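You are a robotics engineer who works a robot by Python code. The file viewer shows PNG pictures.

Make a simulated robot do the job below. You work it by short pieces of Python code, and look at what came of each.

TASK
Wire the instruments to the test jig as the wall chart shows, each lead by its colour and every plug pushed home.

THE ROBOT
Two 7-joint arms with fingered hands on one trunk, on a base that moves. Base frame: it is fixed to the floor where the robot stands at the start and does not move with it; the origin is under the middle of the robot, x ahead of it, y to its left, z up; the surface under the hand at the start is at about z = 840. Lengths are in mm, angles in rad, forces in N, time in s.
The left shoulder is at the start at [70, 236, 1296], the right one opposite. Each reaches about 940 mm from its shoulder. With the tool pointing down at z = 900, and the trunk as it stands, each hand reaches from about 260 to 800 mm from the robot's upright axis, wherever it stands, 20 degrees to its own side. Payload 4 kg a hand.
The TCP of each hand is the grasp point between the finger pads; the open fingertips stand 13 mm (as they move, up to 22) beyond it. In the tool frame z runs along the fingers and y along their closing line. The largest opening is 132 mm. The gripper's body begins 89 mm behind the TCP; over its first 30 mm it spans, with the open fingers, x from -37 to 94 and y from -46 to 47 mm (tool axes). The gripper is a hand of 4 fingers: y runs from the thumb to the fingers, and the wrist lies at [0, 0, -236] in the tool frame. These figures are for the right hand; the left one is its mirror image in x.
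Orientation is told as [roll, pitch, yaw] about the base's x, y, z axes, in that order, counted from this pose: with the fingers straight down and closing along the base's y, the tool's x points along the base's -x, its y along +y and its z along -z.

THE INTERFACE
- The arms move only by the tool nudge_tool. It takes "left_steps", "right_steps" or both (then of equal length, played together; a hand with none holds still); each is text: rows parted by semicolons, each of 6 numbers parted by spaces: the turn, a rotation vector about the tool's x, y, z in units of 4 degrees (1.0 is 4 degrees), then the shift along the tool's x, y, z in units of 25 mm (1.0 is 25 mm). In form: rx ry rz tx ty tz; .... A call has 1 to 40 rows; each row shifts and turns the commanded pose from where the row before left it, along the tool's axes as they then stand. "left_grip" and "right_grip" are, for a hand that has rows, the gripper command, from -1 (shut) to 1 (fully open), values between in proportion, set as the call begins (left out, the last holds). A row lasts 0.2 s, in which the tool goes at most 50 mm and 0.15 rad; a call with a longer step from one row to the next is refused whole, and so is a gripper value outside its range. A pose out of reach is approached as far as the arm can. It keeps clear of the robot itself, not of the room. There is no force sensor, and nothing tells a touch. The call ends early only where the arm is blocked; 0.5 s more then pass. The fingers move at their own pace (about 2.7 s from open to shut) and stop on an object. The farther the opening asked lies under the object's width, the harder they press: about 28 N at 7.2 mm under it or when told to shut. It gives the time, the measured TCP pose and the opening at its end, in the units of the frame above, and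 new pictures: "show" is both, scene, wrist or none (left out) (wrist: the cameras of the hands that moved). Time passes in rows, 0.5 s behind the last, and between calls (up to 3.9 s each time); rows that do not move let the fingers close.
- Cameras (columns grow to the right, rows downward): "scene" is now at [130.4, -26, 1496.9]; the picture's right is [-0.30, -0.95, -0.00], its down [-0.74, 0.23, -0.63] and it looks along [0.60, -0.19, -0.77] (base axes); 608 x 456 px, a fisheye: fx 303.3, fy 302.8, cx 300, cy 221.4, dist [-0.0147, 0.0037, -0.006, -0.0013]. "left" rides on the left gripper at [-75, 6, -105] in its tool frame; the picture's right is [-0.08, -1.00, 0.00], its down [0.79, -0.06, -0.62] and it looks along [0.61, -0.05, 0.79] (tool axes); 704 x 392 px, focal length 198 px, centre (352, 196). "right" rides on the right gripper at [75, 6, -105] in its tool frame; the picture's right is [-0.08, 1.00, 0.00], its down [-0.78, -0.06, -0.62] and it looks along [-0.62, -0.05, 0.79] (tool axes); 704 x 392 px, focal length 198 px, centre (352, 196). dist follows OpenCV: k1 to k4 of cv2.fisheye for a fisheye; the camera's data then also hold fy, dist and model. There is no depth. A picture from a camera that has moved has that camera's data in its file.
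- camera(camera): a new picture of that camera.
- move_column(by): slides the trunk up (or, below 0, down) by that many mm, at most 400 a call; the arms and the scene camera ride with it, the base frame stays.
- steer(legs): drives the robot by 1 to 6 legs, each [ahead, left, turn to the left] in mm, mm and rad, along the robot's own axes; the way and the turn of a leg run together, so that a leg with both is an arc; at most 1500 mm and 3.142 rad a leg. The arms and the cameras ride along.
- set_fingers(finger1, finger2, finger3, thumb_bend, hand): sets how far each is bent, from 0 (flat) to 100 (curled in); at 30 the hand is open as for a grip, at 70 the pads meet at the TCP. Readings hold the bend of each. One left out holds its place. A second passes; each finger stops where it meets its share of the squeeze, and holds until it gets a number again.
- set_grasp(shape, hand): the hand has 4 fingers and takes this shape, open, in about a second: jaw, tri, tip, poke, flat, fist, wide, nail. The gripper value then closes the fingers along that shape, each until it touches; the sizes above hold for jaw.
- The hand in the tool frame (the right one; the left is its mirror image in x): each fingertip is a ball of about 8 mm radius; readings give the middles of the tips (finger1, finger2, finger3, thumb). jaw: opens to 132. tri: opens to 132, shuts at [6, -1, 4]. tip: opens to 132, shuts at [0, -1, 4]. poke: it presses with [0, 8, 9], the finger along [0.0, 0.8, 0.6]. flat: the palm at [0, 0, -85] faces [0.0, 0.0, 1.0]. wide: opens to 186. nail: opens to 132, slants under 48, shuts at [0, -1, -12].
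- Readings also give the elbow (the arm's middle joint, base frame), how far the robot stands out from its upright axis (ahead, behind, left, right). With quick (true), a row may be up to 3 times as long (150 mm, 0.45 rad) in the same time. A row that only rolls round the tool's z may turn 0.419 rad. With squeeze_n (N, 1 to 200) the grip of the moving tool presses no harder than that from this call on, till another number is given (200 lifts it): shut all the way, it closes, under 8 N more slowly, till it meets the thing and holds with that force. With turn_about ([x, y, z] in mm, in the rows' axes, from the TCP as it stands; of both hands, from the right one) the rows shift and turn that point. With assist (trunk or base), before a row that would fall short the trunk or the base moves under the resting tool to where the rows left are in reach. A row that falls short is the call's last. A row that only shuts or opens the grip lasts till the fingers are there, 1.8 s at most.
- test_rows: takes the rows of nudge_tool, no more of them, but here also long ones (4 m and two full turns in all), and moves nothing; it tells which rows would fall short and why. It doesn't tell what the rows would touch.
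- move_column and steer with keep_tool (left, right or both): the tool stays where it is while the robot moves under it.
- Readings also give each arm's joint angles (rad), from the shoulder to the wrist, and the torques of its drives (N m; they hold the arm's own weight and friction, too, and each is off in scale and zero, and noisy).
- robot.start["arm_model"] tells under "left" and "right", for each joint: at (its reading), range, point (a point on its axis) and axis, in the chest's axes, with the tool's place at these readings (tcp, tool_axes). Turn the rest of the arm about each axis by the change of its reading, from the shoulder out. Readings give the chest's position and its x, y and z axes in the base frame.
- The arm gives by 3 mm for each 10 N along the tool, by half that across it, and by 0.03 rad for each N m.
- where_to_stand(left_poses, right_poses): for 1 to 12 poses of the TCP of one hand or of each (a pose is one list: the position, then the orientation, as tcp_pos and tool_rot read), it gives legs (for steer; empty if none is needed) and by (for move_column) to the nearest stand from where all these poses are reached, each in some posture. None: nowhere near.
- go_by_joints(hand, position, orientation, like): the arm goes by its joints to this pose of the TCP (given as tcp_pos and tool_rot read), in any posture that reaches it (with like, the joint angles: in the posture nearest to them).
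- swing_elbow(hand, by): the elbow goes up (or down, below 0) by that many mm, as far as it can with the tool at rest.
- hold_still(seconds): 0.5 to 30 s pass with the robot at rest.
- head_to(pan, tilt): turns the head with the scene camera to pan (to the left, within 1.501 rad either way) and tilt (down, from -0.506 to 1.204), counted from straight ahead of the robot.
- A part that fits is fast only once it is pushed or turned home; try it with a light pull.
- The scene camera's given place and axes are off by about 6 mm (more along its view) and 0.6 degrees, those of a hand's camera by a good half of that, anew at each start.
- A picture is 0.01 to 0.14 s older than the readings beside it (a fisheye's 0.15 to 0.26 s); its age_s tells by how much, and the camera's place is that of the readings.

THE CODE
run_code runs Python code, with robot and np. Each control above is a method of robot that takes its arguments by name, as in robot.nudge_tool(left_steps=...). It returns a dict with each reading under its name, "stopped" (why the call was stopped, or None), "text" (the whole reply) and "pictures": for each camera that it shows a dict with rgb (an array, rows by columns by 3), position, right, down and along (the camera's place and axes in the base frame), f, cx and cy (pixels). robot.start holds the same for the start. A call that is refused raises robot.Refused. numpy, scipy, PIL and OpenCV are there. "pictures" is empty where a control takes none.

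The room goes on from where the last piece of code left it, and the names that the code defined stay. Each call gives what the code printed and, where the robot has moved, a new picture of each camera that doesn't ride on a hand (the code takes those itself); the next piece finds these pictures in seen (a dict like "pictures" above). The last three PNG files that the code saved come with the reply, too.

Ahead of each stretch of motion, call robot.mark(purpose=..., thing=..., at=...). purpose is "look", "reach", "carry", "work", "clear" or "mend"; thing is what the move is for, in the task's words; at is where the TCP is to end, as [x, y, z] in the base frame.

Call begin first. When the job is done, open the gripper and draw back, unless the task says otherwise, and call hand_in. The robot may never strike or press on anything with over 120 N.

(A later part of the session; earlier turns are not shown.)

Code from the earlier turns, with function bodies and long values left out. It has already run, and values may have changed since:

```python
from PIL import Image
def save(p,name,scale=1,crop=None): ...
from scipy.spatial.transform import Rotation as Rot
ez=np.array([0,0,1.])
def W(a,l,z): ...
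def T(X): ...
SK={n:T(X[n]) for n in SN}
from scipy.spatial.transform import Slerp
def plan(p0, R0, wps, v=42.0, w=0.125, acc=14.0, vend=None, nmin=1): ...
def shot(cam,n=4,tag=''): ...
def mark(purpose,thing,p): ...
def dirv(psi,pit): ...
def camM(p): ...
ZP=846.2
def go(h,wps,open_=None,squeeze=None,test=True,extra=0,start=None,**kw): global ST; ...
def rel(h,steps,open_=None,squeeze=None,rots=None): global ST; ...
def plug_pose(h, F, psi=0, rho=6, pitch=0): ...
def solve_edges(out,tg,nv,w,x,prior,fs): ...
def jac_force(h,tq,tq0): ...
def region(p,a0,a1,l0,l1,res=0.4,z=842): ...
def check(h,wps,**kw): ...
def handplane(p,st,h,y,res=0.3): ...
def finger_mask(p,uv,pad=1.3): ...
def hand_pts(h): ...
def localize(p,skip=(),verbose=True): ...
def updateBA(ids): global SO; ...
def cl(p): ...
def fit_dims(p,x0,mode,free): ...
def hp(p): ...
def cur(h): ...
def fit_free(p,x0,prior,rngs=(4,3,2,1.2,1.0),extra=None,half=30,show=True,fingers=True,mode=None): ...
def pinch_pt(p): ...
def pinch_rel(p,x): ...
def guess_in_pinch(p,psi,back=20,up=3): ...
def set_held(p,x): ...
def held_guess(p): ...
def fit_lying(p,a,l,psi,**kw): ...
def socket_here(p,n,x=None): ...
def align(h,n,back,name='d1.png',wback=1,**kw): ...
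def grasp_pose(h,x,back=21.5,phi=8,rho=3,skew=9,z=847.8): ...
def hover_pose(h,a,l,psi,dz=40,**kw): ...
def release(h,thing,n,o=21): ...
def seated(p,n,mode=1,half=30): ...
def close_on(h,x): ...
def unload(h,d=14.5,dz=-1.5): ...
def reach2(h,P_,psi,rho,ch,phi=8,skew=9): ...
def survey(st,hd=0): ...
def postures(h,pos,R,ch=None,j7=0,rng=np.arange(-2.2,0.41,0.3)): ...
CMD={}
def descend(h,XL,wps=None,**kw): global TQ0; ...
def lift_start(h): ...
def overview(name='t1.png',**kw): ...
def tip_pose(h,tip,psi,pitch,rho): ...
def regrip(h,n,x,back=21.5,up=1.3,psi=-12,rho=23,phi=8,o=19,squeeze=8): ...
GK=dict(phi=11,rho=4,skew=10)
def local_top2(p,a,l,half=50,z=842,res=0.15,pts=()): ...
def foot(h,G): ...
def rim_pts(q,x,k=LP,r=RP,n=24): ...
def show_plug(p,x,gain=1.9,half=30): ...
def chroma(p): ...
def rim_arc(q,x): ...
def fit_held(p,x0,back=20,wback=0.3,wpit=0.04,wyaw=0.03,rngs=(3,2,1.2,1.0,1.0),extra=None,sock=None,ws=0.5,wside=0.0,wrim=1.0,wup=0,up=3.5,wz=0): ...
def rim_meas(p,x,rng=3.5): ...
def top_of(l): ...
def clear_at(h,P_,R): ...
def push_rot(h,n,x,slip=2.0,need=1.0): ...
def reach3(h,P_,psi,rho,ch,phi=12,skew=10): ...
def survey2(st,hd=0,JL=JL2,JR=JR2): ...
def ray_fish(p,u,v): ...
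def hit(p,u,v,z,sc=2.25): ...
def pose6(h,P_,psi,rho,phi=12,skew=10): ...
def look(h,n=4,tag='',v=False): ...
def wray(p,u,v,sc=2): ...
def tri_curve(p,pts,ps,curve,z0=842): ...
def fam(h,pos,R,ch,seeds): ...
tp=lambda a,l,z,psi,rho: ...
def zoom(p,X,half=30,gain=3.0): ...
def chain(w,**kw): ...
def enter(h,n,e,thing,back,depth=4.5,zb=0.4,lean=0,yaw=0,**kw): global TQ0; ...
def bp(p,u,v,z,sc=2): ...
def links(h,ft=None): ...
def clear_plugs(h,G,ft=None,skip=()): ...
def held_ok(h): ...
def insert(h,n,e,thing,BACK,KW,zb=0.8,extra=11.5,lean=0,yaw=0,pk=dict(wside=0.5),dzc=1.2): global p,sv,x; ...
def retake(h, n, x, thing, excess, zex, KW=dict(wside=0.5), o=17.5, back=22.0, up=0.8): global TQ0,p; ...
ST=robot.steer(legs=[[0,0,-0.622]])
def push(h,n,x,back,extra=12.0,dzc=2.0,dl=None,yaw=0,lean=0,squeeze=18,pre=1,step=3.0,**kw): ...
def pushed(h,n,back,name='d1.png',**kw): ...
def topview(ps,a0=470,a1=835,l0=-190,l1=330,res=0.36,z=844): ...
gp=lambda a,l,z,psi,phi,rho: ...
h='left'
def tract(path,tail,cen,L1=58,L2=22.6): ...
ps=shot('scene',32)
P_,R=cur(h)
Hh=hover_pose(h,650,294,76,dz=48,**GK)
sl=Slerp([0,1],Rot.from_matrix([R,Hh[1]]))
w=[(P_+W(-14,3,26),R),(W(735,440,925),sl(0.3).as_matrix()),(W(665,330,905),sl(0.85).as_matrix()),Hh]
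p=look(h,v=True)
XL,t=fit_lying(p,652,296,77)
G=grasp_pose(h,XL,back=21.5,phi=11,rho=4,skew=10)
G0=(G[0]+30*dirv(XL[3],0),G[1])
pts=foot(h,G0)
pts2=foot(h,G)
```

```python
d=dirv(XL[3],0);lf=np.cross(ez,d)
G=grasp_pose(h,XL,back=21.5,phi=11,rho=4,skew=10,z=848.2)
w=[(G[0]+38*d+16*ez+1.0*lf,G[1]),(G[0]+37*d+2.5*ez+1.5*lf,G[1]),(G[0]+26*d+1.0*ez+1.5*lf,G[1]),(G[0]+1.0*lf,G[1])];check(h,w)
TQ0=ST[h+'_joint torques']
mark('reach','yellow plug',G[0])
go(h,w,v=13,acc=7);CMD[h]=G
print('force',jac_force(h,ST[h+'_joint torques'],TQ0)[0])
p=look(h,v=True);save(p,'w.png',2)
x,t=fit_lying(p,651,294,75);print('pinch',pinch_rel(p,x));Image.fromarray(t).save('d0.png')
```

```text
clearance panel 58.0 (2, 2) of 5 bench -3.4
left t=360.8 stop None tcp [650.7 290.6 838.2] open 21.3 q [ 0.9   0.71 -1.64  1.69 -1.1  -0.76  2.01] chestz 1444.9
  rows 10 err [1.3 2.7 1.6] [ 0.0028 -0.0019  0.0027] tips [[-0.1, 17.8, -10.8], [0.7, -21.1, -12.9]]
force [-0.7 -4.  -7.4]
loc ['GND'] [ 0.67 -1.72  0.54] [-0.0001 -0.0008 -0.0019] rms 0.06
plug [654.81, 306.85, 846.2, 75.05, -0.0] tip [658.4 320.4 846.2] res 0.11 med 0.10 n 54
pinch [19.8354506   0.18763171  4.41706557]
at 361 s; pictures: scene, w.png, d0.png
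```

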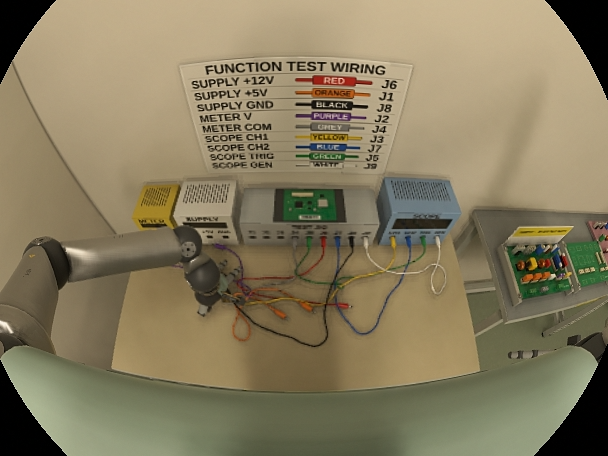

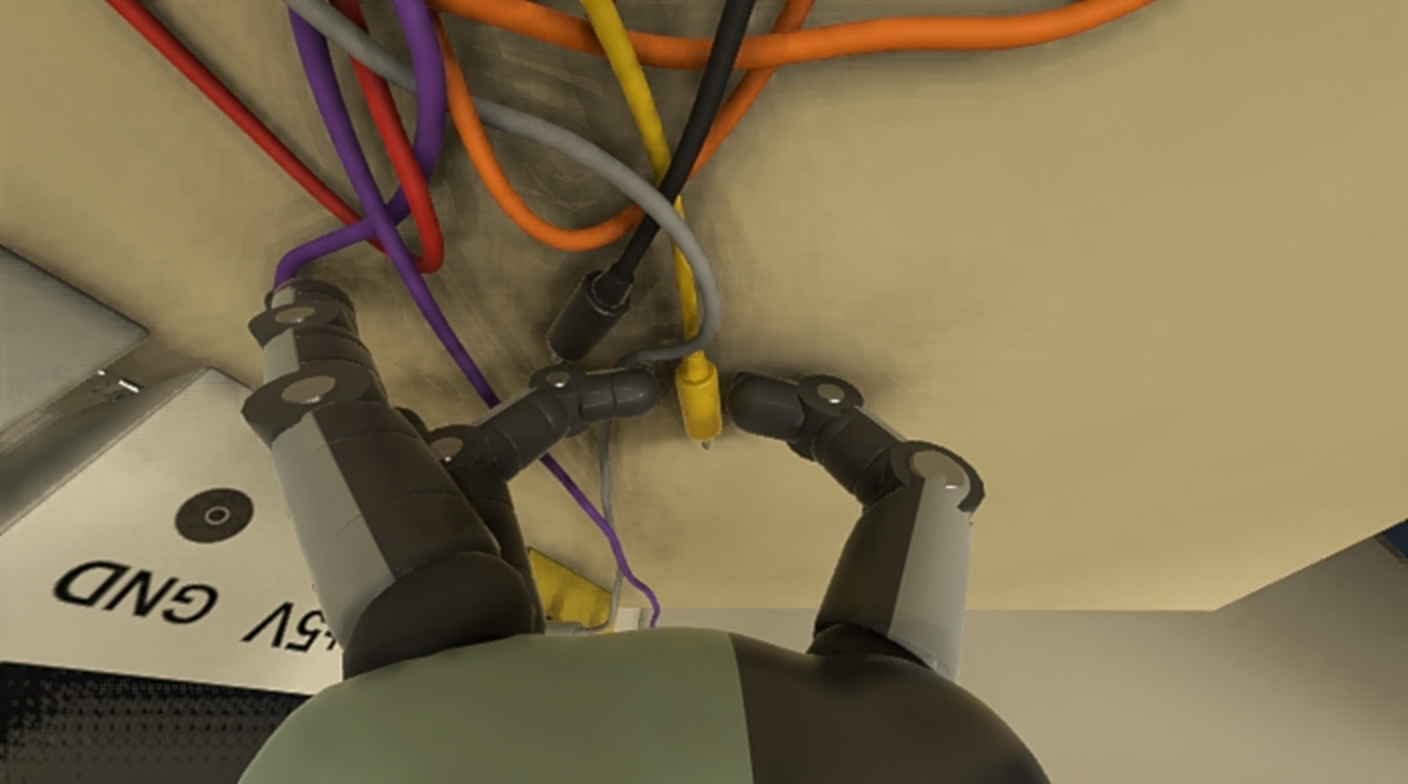

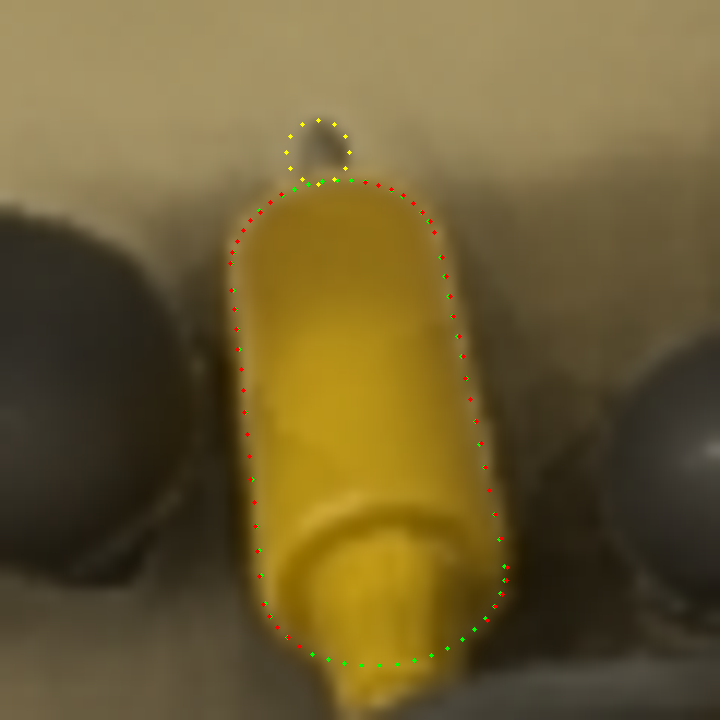

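```python
dd=T(d)*-1.4
rel(h,[(dd[0],dd[1],0.0)]*1+[(0,0,0)])
p=look(h,v=True)
x,t=fit_lying(p,651,294,75);print('pinch',pinch_rel(p,x))
p,x,t,BACK=close_on(h,x);Image.fromarray(t).save('d0.png');save(p,'w.png',2);print(held_ok(h))
ps=shot('scene',16);Image.fromarray(topview(ps,a0=490,a1=835,l0=-130,l1=400,res=0.36)).save('t1.png')
```

```text
left t=361.4 stop None tcp [650.1 289.7 838.6] open 20.6 q [ 0.9   0.71 -1.64  1.69 -1.1  -0.76  2.02] chestz 1444.9
  asked [-0.4 -1.4  0. ] moved [-1.3  1.8 -0.5] turned [0.05 0.02 0.02] tips [[0.0, 19.3, -10.2], [0.7, -21.1, -12.9]] tq [9.93, 0.17, 6.87, 4.84, 1.16, 0.89, -0.05]
loc ['GND'] [ 0.87 -2.28  0.48] [-0.0002 -0.0008 -0.0021] rms 0.12
plug [654.69, 307.04, 846.2, 74.64, 0.0] tip [658.4 320.5 846.2] res 0.10 med 0.04 n 54
pinch [20.64723004  1.23281734  4.11107505]
left t=363.3 stop None tcp [651.6 286.9 838.2] open 7.9 q [ 0.89  0.71 -1.64  1.69 -1.1  -0.76  2.02] chestz 1444.9
  asked [0. 0. 0.] moved [-1.6 -1.9  0.5] turned [-0.33 -0.22  0.24] tips [[-0.2, 9.1, -10.7], [0.0, -15.5, -12.8]] tq [10.49, 3.75, 6.38, 4.37, -0.08, 0.2, -0.23]
plug [655.26, 305.97, 846.2, 69.31, 4.09] tip [660.2 319.  847.2] res 0.22 med 0.13 n 33
  pinch [22.6  0.3  6.2] [[-0.2, 9.1, -10.7], [0.0, -15.5, -12.8]] [11.0, 74.0, 19.0, 55.0]
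True
at 363 s; pictures: scene, d0.png, w.png, t1.png
```

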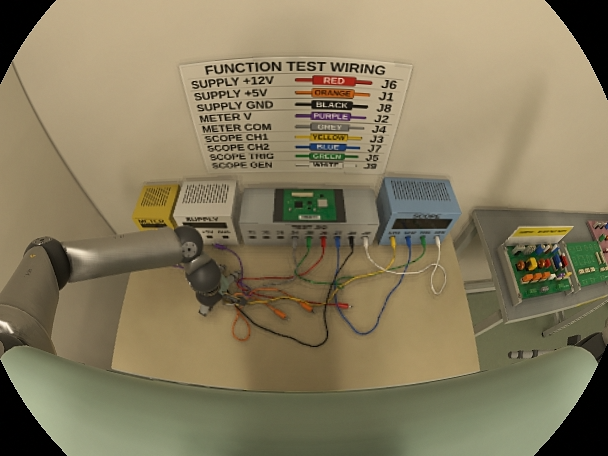

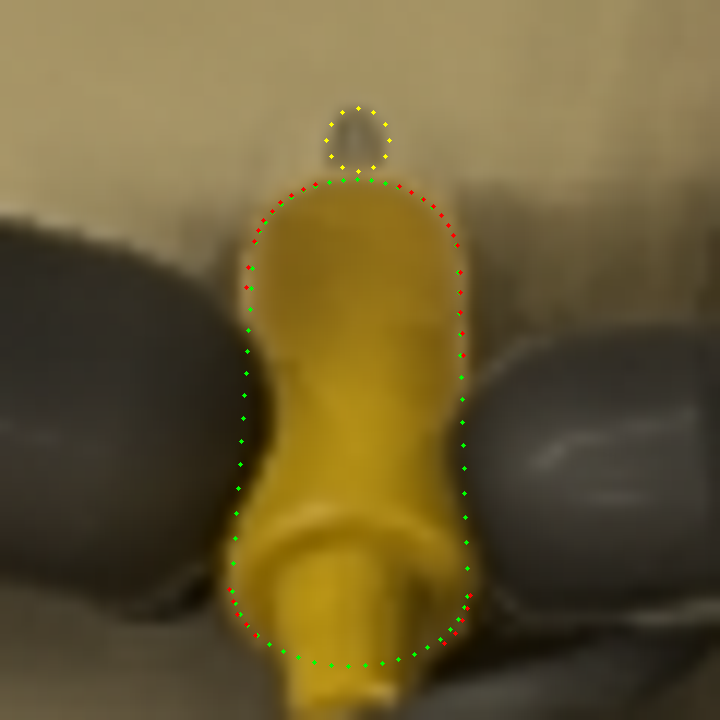

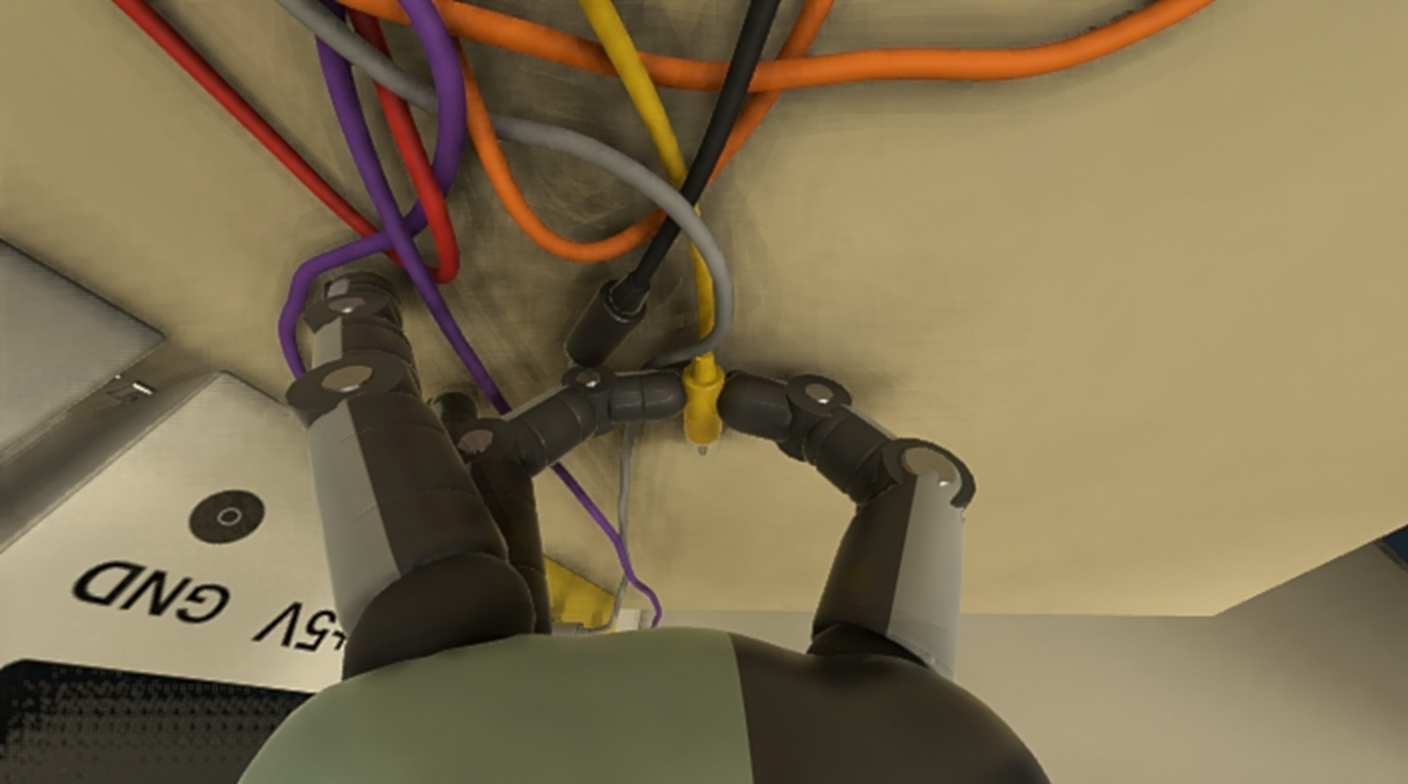

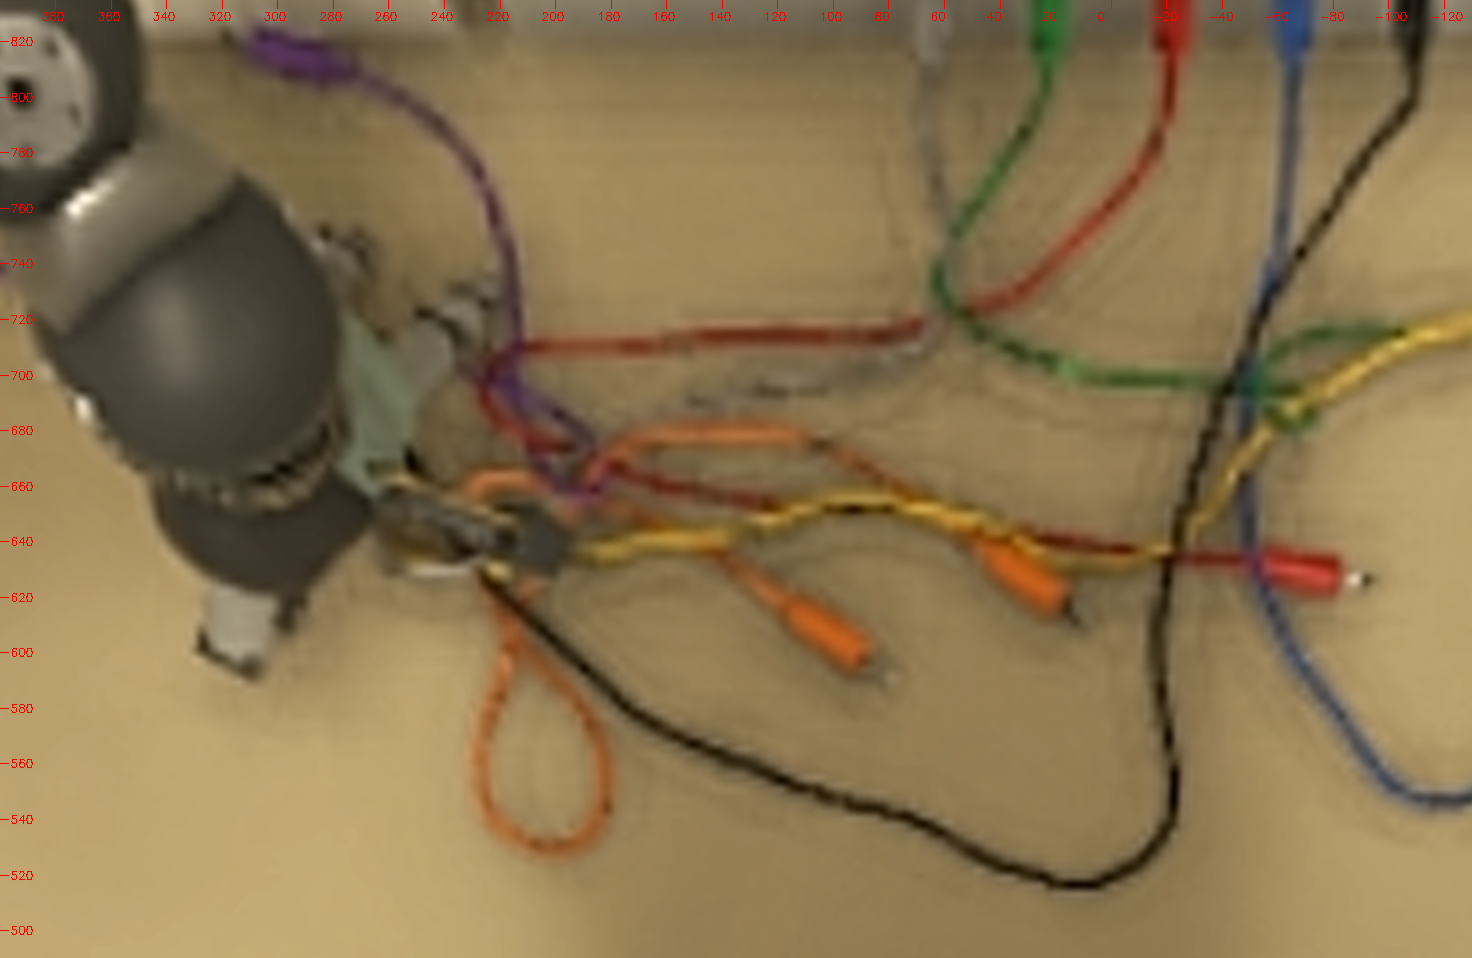

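```python
mark('carry','yellow plug',plug_pose(h,(SK['J3'][0]-22,SK['J3'][1],884),psi=-3,rho=19)[0])
rel(h,[(-3,1,0.8),(-7,1,0),(-9,0.5,0),(-8,0,0),(-4,0,-0.5)],rots=[(0,0,2),(0,0,4),(0,0,5),(0,0,5),(0,0,2)])
p=look(h,v=True);save(p,'w.png',2)
x,t=fit_free(p,held_guess(p),lambda y:np.array([(y[2]-ZP-26.8*max(0,np.sin(np.radians(y[4]))))*3,(y[4]-1)*0.1]));print(np.round(pinch_rel(p,x),1),ST[h+'_fingertips'][1::2]);Image.fromarray(t).save('d0.png')
print('force',jac_force(h,ST[h+'_joint torques'],TQ0)[0])
```

```text
left t=364.8 stop None tcp [619.4 288.6 838.5] open 7.7 q [ 0.84  0.7  -1.59  1.72 -1.23 -0.8   2.42] chestz 1444.0
  asked [-31.    2.5   0.3] moved [-30.6   3.3  -0. ] turned [ 0.11 -0.03 17.98] tips [[-0.2, 9.1, -10.7], [0.0, -15.5, -12.8]] tq [8.85, 4.13, 4.74, 3.37, -0.58, 0.44, -0.02]
loc ['P12', 'P5'] [-0.42 -2.34  0.19] [ 0.0014 -0.0001 -0.0005] rms 0.74
plug [617.07, 305.53, 847.56, 88.97, 2.89] tip [617.3 319.5 848.3] res 0.09 med 0.07 n 32
[21.  -0.3  4.6] [[-0.2, 9.1, -10.7], [0.0, -15.5, -12.8]]
force [-4.2  0.9 -7.4]
at 365 s; pictures: scene, w.png, d0.png
```

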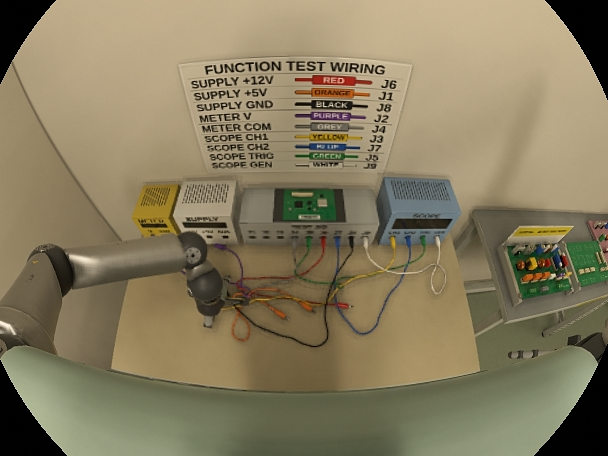

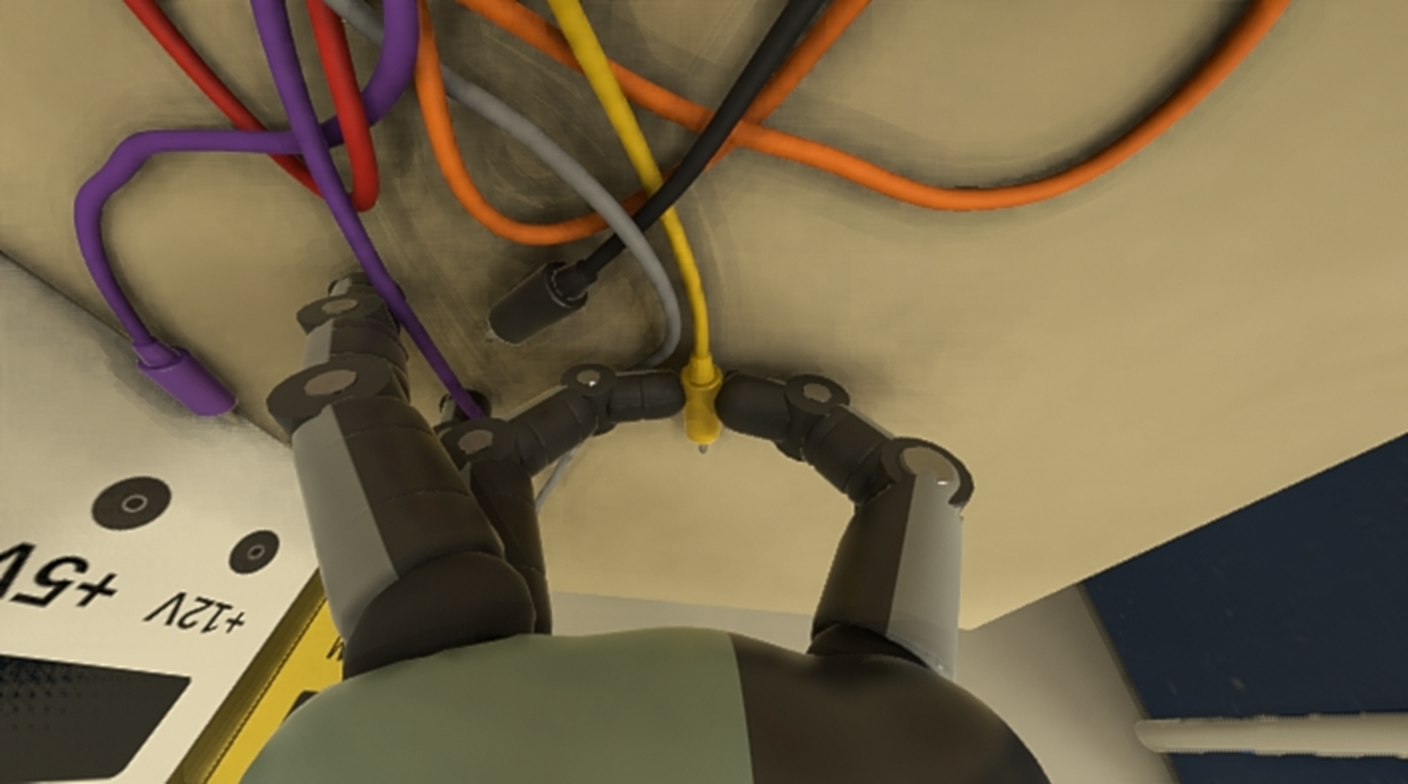

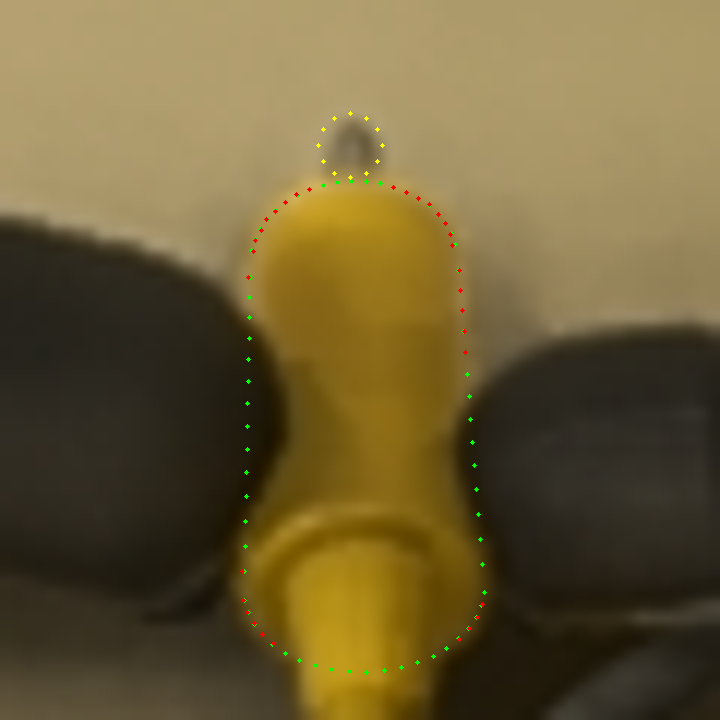

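```python
set_held(p,x);BACK=21.2
C=cur(h)
w=[(C[0]+W(4,0,14),C[1]),plug_pose(h,(635,298,884),psi=80,rho=9,pitch=2),plug_pose(h,(678,262,895),psi=42,rho=11,pitch=2),plug_pose(h,(712,195,895),psi=5,rho=13,pitch=2)]
check(h,w)
go(h,w,squeeze=7,v=26,acc=9,start=lift_start(h))
print(held_ok(h))
p=look(h,v=True);save(p,'w.png',2)
KW=dict(wrim=0,wback=0.7,wside=0.7,wup=0.2,up=4.5,wpit=0.05)
x,t=fit_held(p,held_guess(p),back=BACK,**KW);Image.fromarray(t).save('d0.png')
ps=shot('scene',16);Image.fromarray(topview(ps,a0=490,a1=835,l0=-130,l1=400,res=0.36)).save('t1.png')
```

```text
clearance panel 82.1 (5, 7) of 15 bench 8.8
left t=368.8 stop None tcp [691.4 195.4 886.9] open 5.9 q [ 1.07  0.75 -1.75  1.78 -0.79 -0.46  0.82] chestz 1443.4
  rows 15 err [-1.1  5.   1. ] [0.0018 0.0084 0.0053] tips [[-0.1, 9.3, -10.2], [0.5, -15.7, -11.7]]
True
loc ['P12', 'GND', 'J1', 'J2', 'J3'] [ 0.54  0.04 -0.88] [-0.0023  0.0008  0.0032] rms 1.57
plug [711.9, 199.62, 894.55, 3.53, 5.33] tip [725.8 200.5 895.9] res 0.13 med 0.06 n 34
  pinch back, side, up [21.   0.2  5.5]
at 369 s; pictures: scene, w.png, d0.png, t1.png
```

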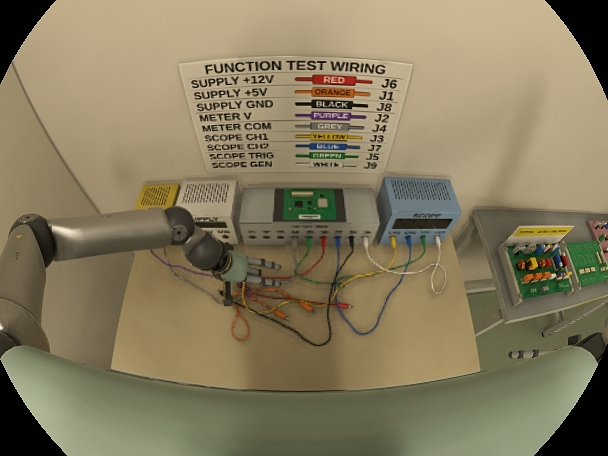

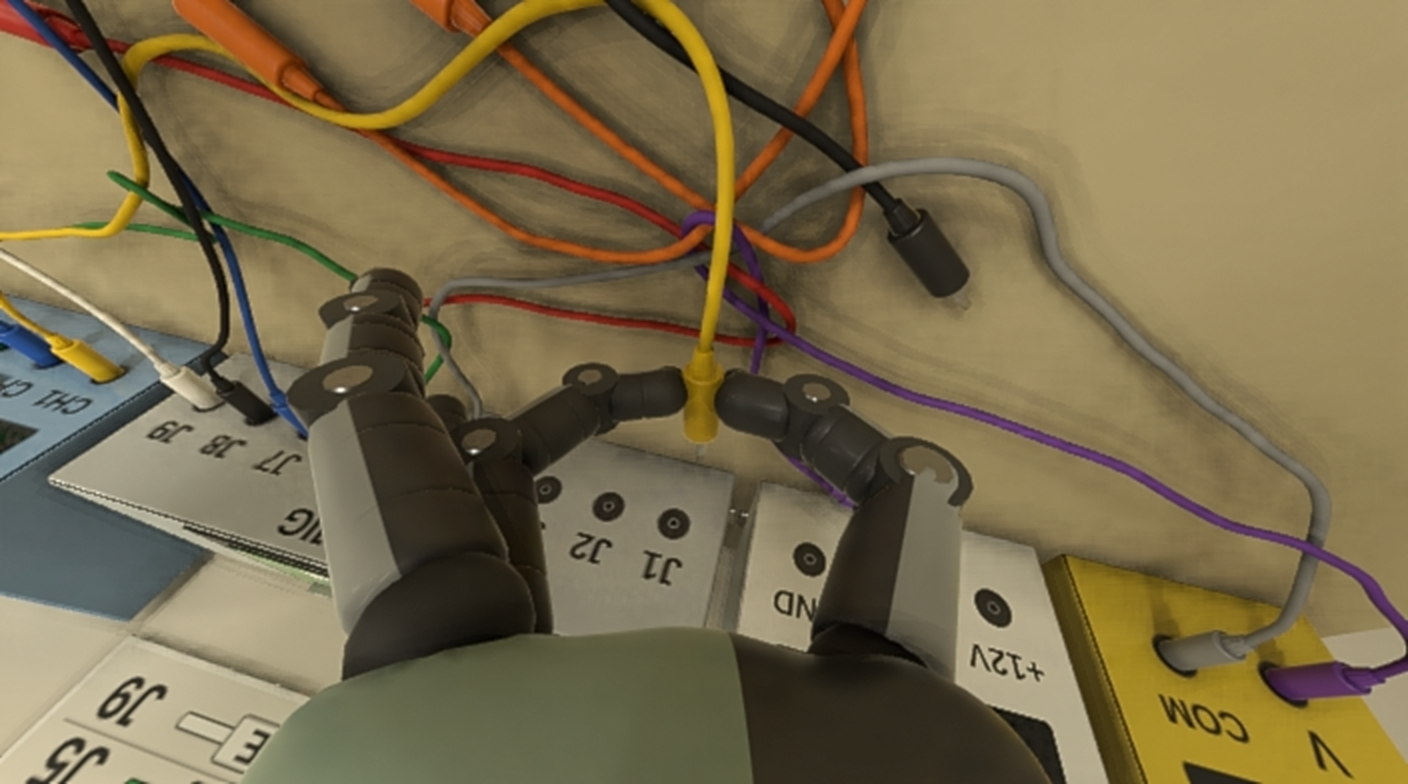

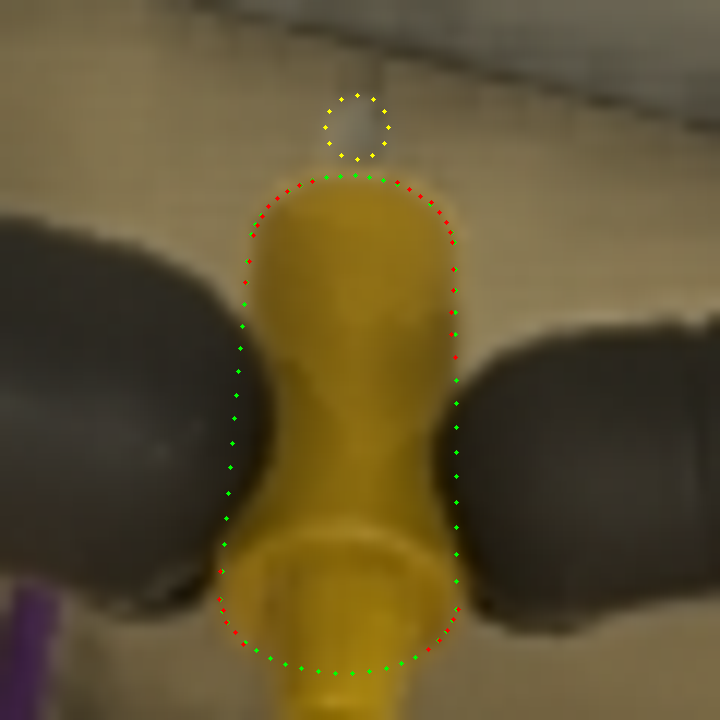

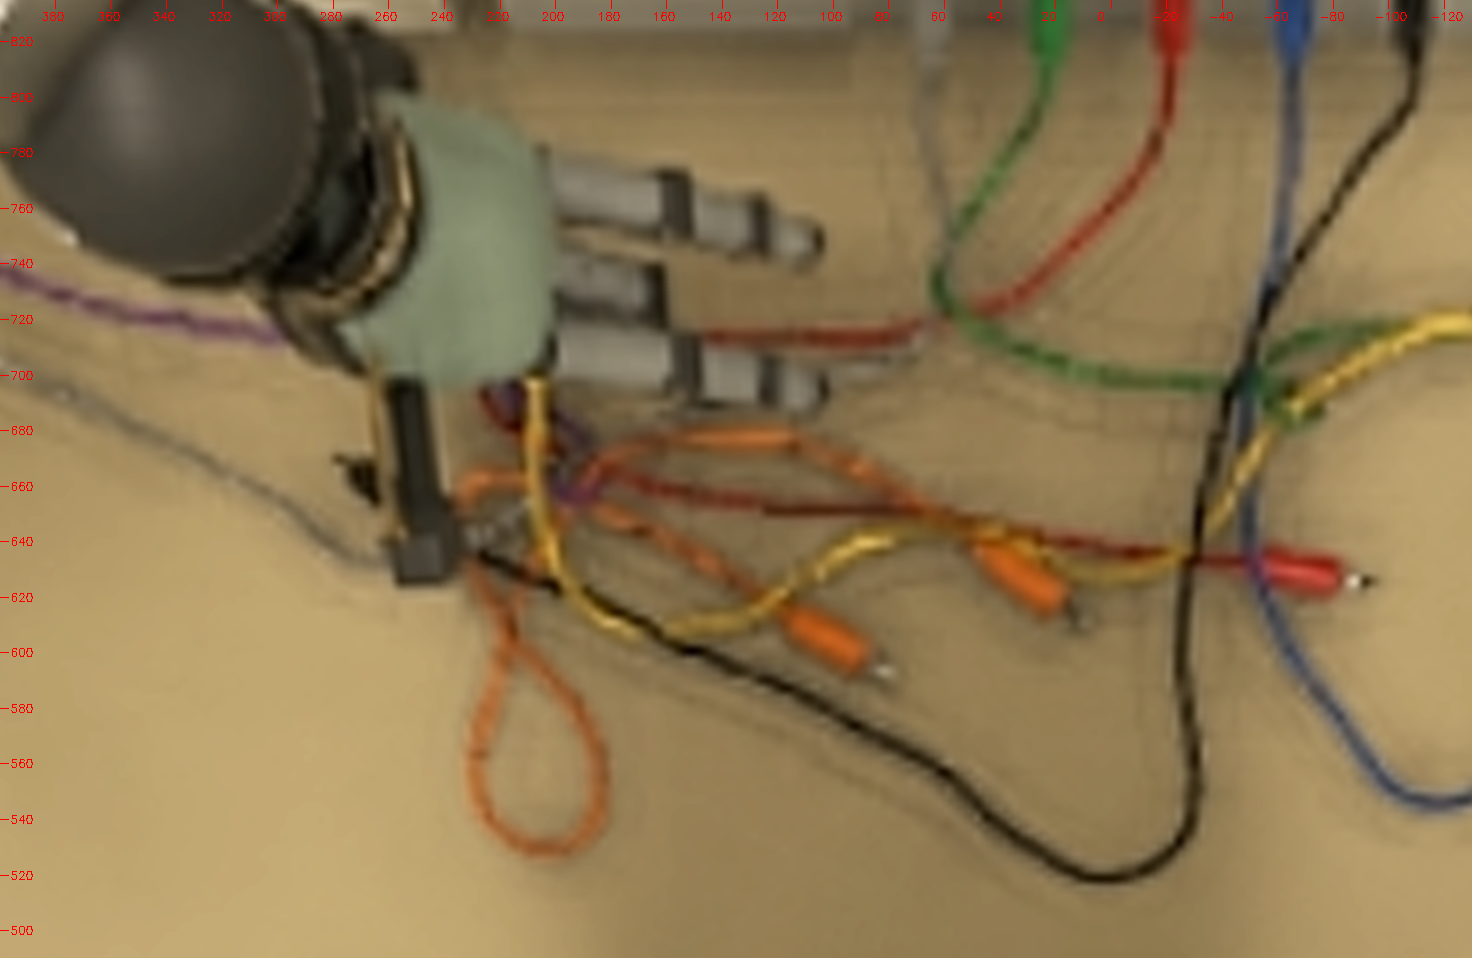

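```python
set_held(p,x);s=SK['J3'];ft=ST[h+'_fingertips']
for pit in (0,2,4):
  for psi in (-3,-6):
    for rho in (17,20):
        Q=plug_pose(h,(s[0],s[1],s[2]),psi=psi,rho=rho,pitch=pit)
        print(pit,psi,rho,clear_plugs(h,Q,ft),[(round(a,1),b) for a,b in clear_at(h,*Q)[:3]])
```

```text
0 -3 17 [('J4', np.float64(6.1), 1), ('J5', np.float64(11.6), 6)] [(np.float64(-2.5), 5), (np.float64(-0.8), 7), (np.float64(-0.7), 2)]
0 -3 20 [('J4', np.float64(7.9), 1), ('J5', np.float64(15.8), 6)] [(np.float64(-2.6), 5), (np.float64(-0.9), 7), (np.float64(-0.8), 2)]
0 -6 17 [('J4', np.float64(6.9), 1), ('J5', np.float64(11.5), 6)] [(np.float64(0.5), 5), (np.float64(2.8), 14), (np.float64(3.7), 7)]
0 -6 20 [('J4', np.float64(8.7), 1), ('J5', np.float64(15.7), 6)] [(np.float64(0.2), 5), (np.float64(2.7), 14), (np.float64(3.4), 7)]
2 -3 17 [('J4', np.float64(5.4), 1), ('J5', np.float64(11.5), 6)] [(np.float64(-0.3), 5), (np.float64(0.2), 2), (np.float64(0.9), 7)]
2 -3 20 [('J4', np.float64(7.3), 1), ('J5', np.float64(15.7), 6)] [(np.float64(-0.3), 5), (np.float64(0.2), 2), (np.float64(0.9), 7)]
2 -6 17 [('J4', np.float64(6.3), 1), ('J5', np.float64(11.3), 6)] [(np.float64(2.7), 5), (np.float64(3.5), 14), (np.float64(4.9), 2)]
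2 -6 20 [('J4', np.float64(8.1), 1), ('J5', np.float64(15.6), 6)] [(np.float64(2.5), 5), (np.float64(3.3), 14), (np.float64(4.9), 2)]
4 -3 17 [('J4', np.float64(4.7), 1), ('J5', np.float64(11.3), 6)] [(np.float64(1.0), 2), (np.float64(1.9), 5), (np.float64(2.5), 7)]
4 -3 20 [('J4', np.float64(6.6), 1), ('J5', np.float64(15.5), 6)] [(np.float64(1.3), 2), (np.float64(2.0), 5), (np.float64(2.7), 7)]
4 -6 17 [('J4', np.float64(5.7), 1), ('J5', np.float64(11.1), 6)] [(np.float64(4.1), 14), (np.float64(4.9), 5), (np.float64(5.7), 2)]
4 -6 20 [('J4', np.float64(7.5), 1), ('J5', np.float64(15.4), 6)] [(np.float64(3.8), 14), (np.float64(4.8), 5), (np.float64(5.9), 2)]
at 369 s; pictures: none, as the robot has not moved
```

```python
w=[plug_pose(h,(750,130,893),psi=-10,rho=17,pitch=2.5),plug_pose(h,(s[0]-21.5,s[1]+1.4,s[2]),psi=-6,rho=19,pitch=2)]
check(h,w)
mark('carry','yellow plug',w[-1][0])
go(h,w,v=22,acc=8)
print(held_ok(h))
KW=dict(wrim=0,wback=0.7,wside=0.7,wup=0.2,up=5,wpit=0.04)
p,x,sv,e=align(h,'J3',BACK,**KW);save(p,'w.png',2)
```

```text
clearance panel 7.1 (5, 17) of 6 bench 29.1
left t=371.3 stop None tcp [782.  106.6 877.8] open 5.9 q [ 1.13  0.42 -1.74  1.28 -0.81 -0.1   0.61] chestz 1444.2
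  rows 9 err [-0.2 -0.6 -1.3] [-0.0009 -0.0013 -0.0087] tips [[-0.1, 9.3, -10.2], [0.5, -15.7, -11.7]]
True
loc ['GND', 'J2', 'J3'] [ 0.13  2.46 -0.46] [-0.0041 -0.0002 -0.0006] rms 1.23
plug [803.14, 107.99, 882.36, -7.37, 2.62] tip [817.  106.2 883. ] res 0.09 med 0.03 n 34
  pinch back, side, up [21.   0.2  5.8]
socket J3 offset from map [ 0.1  -0.05] n 29
tip - socket [-7.8   0.35 -0.99] [15.0, 74.0, 15.0, 56.0]
at 371 s; pictures: scene, d1.png, w.png
```

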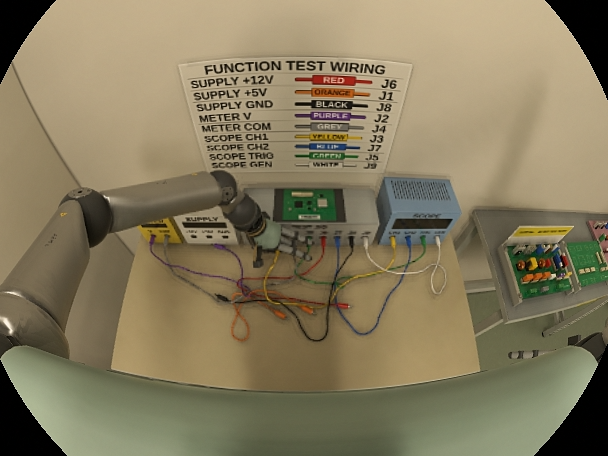

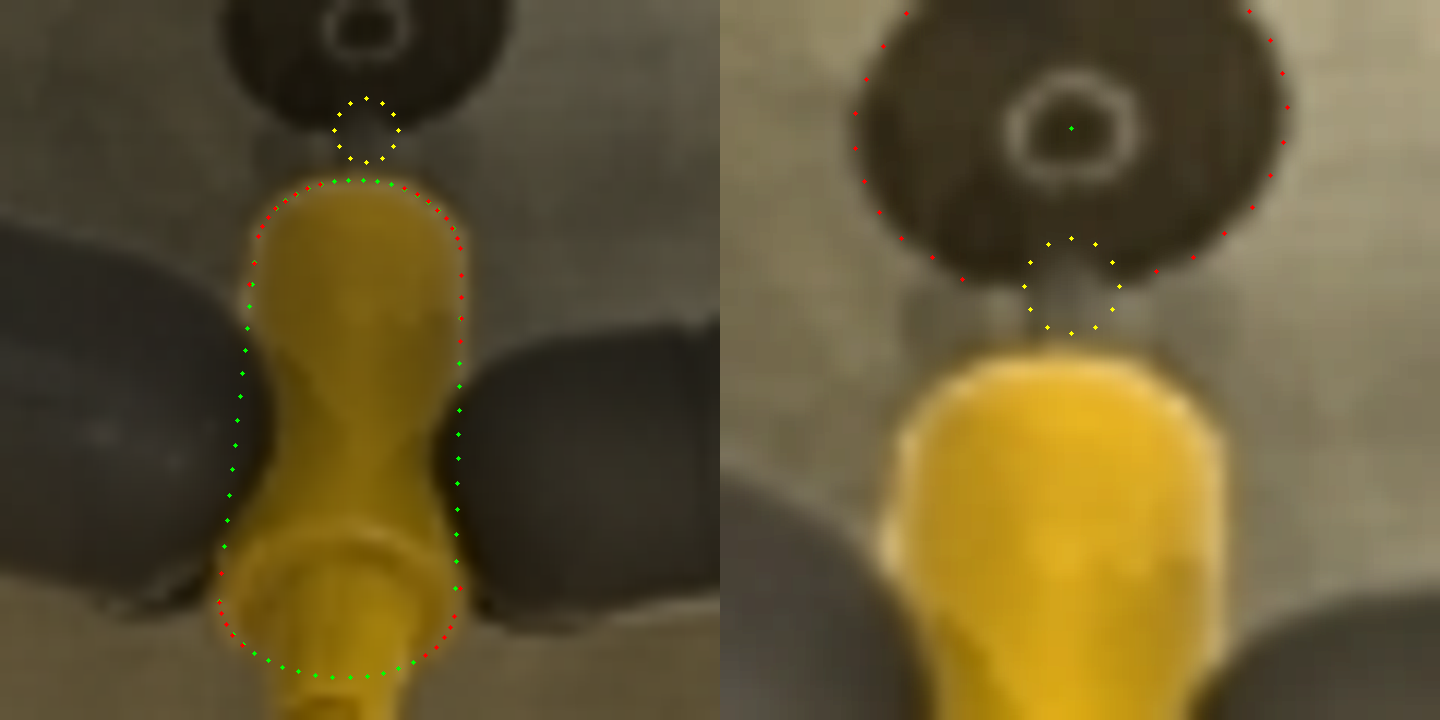

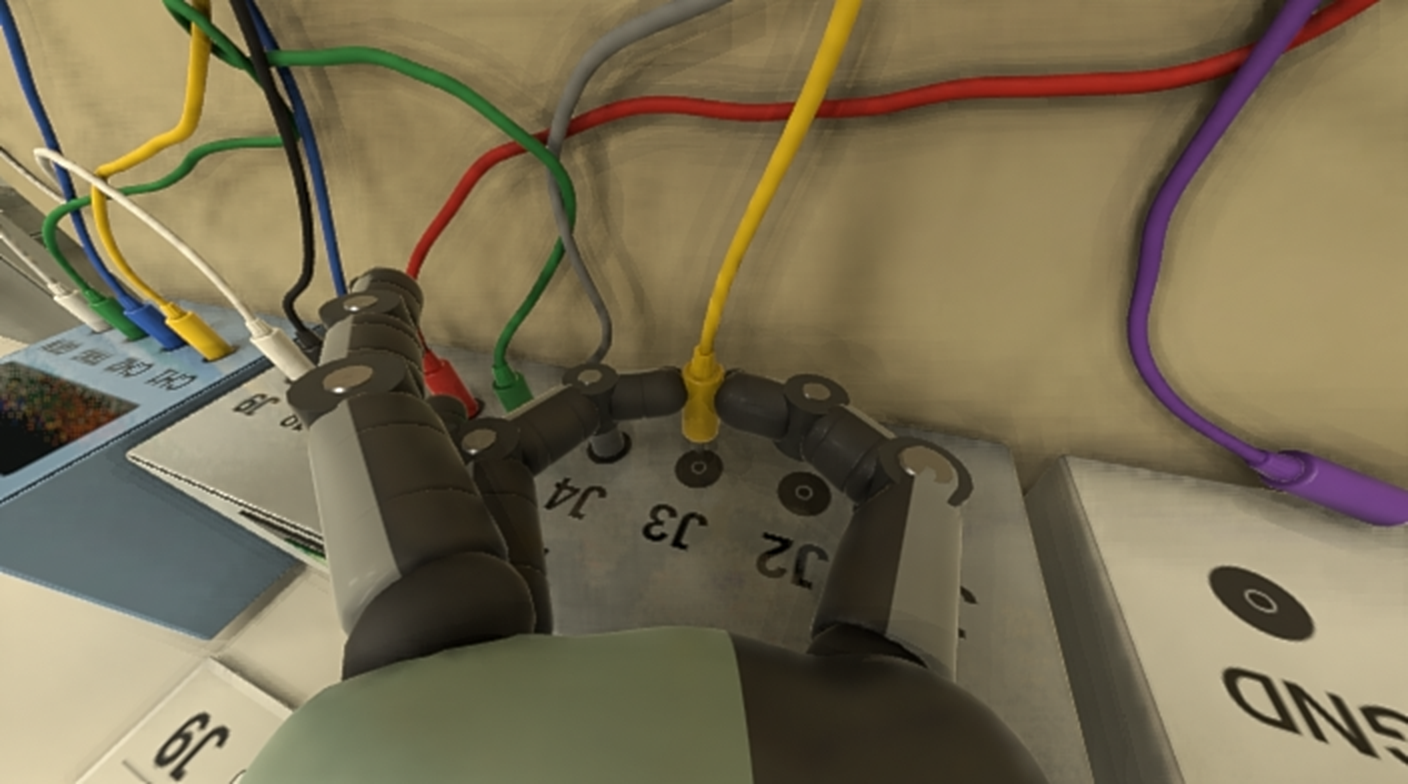

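```python
mark('work','yellow plug',cur(h)[0]+W(-e[0]+14,-e[1],-e[2]))
rel(h,[(-e[0]-3.5,-e[1],-e[2]+0.8)])
p,x,sv,e=align(h,'J3',BACK,name='d0.png',**KW)
if held_ok(h) and np.hypot(e[1],e[2]-0.7)<2.0:
    p,x,sv,e=enter(h,'J3',e,'yellow plug',BACK,zb=0.8,depth=4.5,**KW)
```

```text
left t=371.9 stop None tcp [785.9 103.3 878.6] open 6.0 q [ 1.13  0.41 -1.74  1.26 -0.82 -0.09  0.61] chestz 1444.2
  asked [ 4.3 -0.3  1.8] moved [ 3.1 -3.4  1.9] turned [ 0.26 -0.08  0.08] tips [[-0.2, 8.9, -10.0], [0.5, -15.7, -11.7]] tq [19.02, 0.22, 9.31, 2.62, 0.74, 0.22, -0.11]
loc ['GND', 'J2', 'J3'] [ 1.07  2.69 -0.41] [-0.0048 -0.0006 -0.0016] rms 0.79
plug [807.29, 107.0, 884.23, -7.12, 3.04] tip [821.2 105.3 885. ] res 0.08 med 0.03 n 34
  pinch back, side, up [20.9  0.1  5.7]
socket J3 offset from map [ 0.01 -0.09] n 25
tip - socket [-3.65 -0.5   1.02] [14.0, 74.0, 15.0, 56.0]
left t=373.4 stop None tcp [793.4 105.9 880.1] open 6.1 q [ 1.14  0.4  -1.73  1.23 -0.82 -0.07  0.6 ] chestz 1444.2
  asked [ 8.2  0.5 -0.2] moved [ 7.5 -0.4  0.9] turned [0.28 0.14 0.12] tips [[-0.2, 8.9, -10.0], [0.5, -15.7, -11.7]] tq [20.23, 0.36, 9.94, 1.77, 1.39, -0.03, -0.07]
  force [ 2.8 -0.5 -0.8]
loc ['GND', 'J3'] [-0.14  1.12  0.11] [-0.0051 -0.0004 -0.0015] rms 0.15
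plug [814.51, 107.45, 884.8, -5.79, 2.26] tip [828.4 106.  885.4] res 0.11 med 0.07 n 35
  pinch back, side, up [20.8  0.1  6.1]
socket J3 offset from map [ 0.04 -0.01] n 22
tip - socket [3.61 0.24 1.32] [14.0, 74.0, 15.0, 56.0]
at 373 s; pictures: scene, d0.png, d1.png
```

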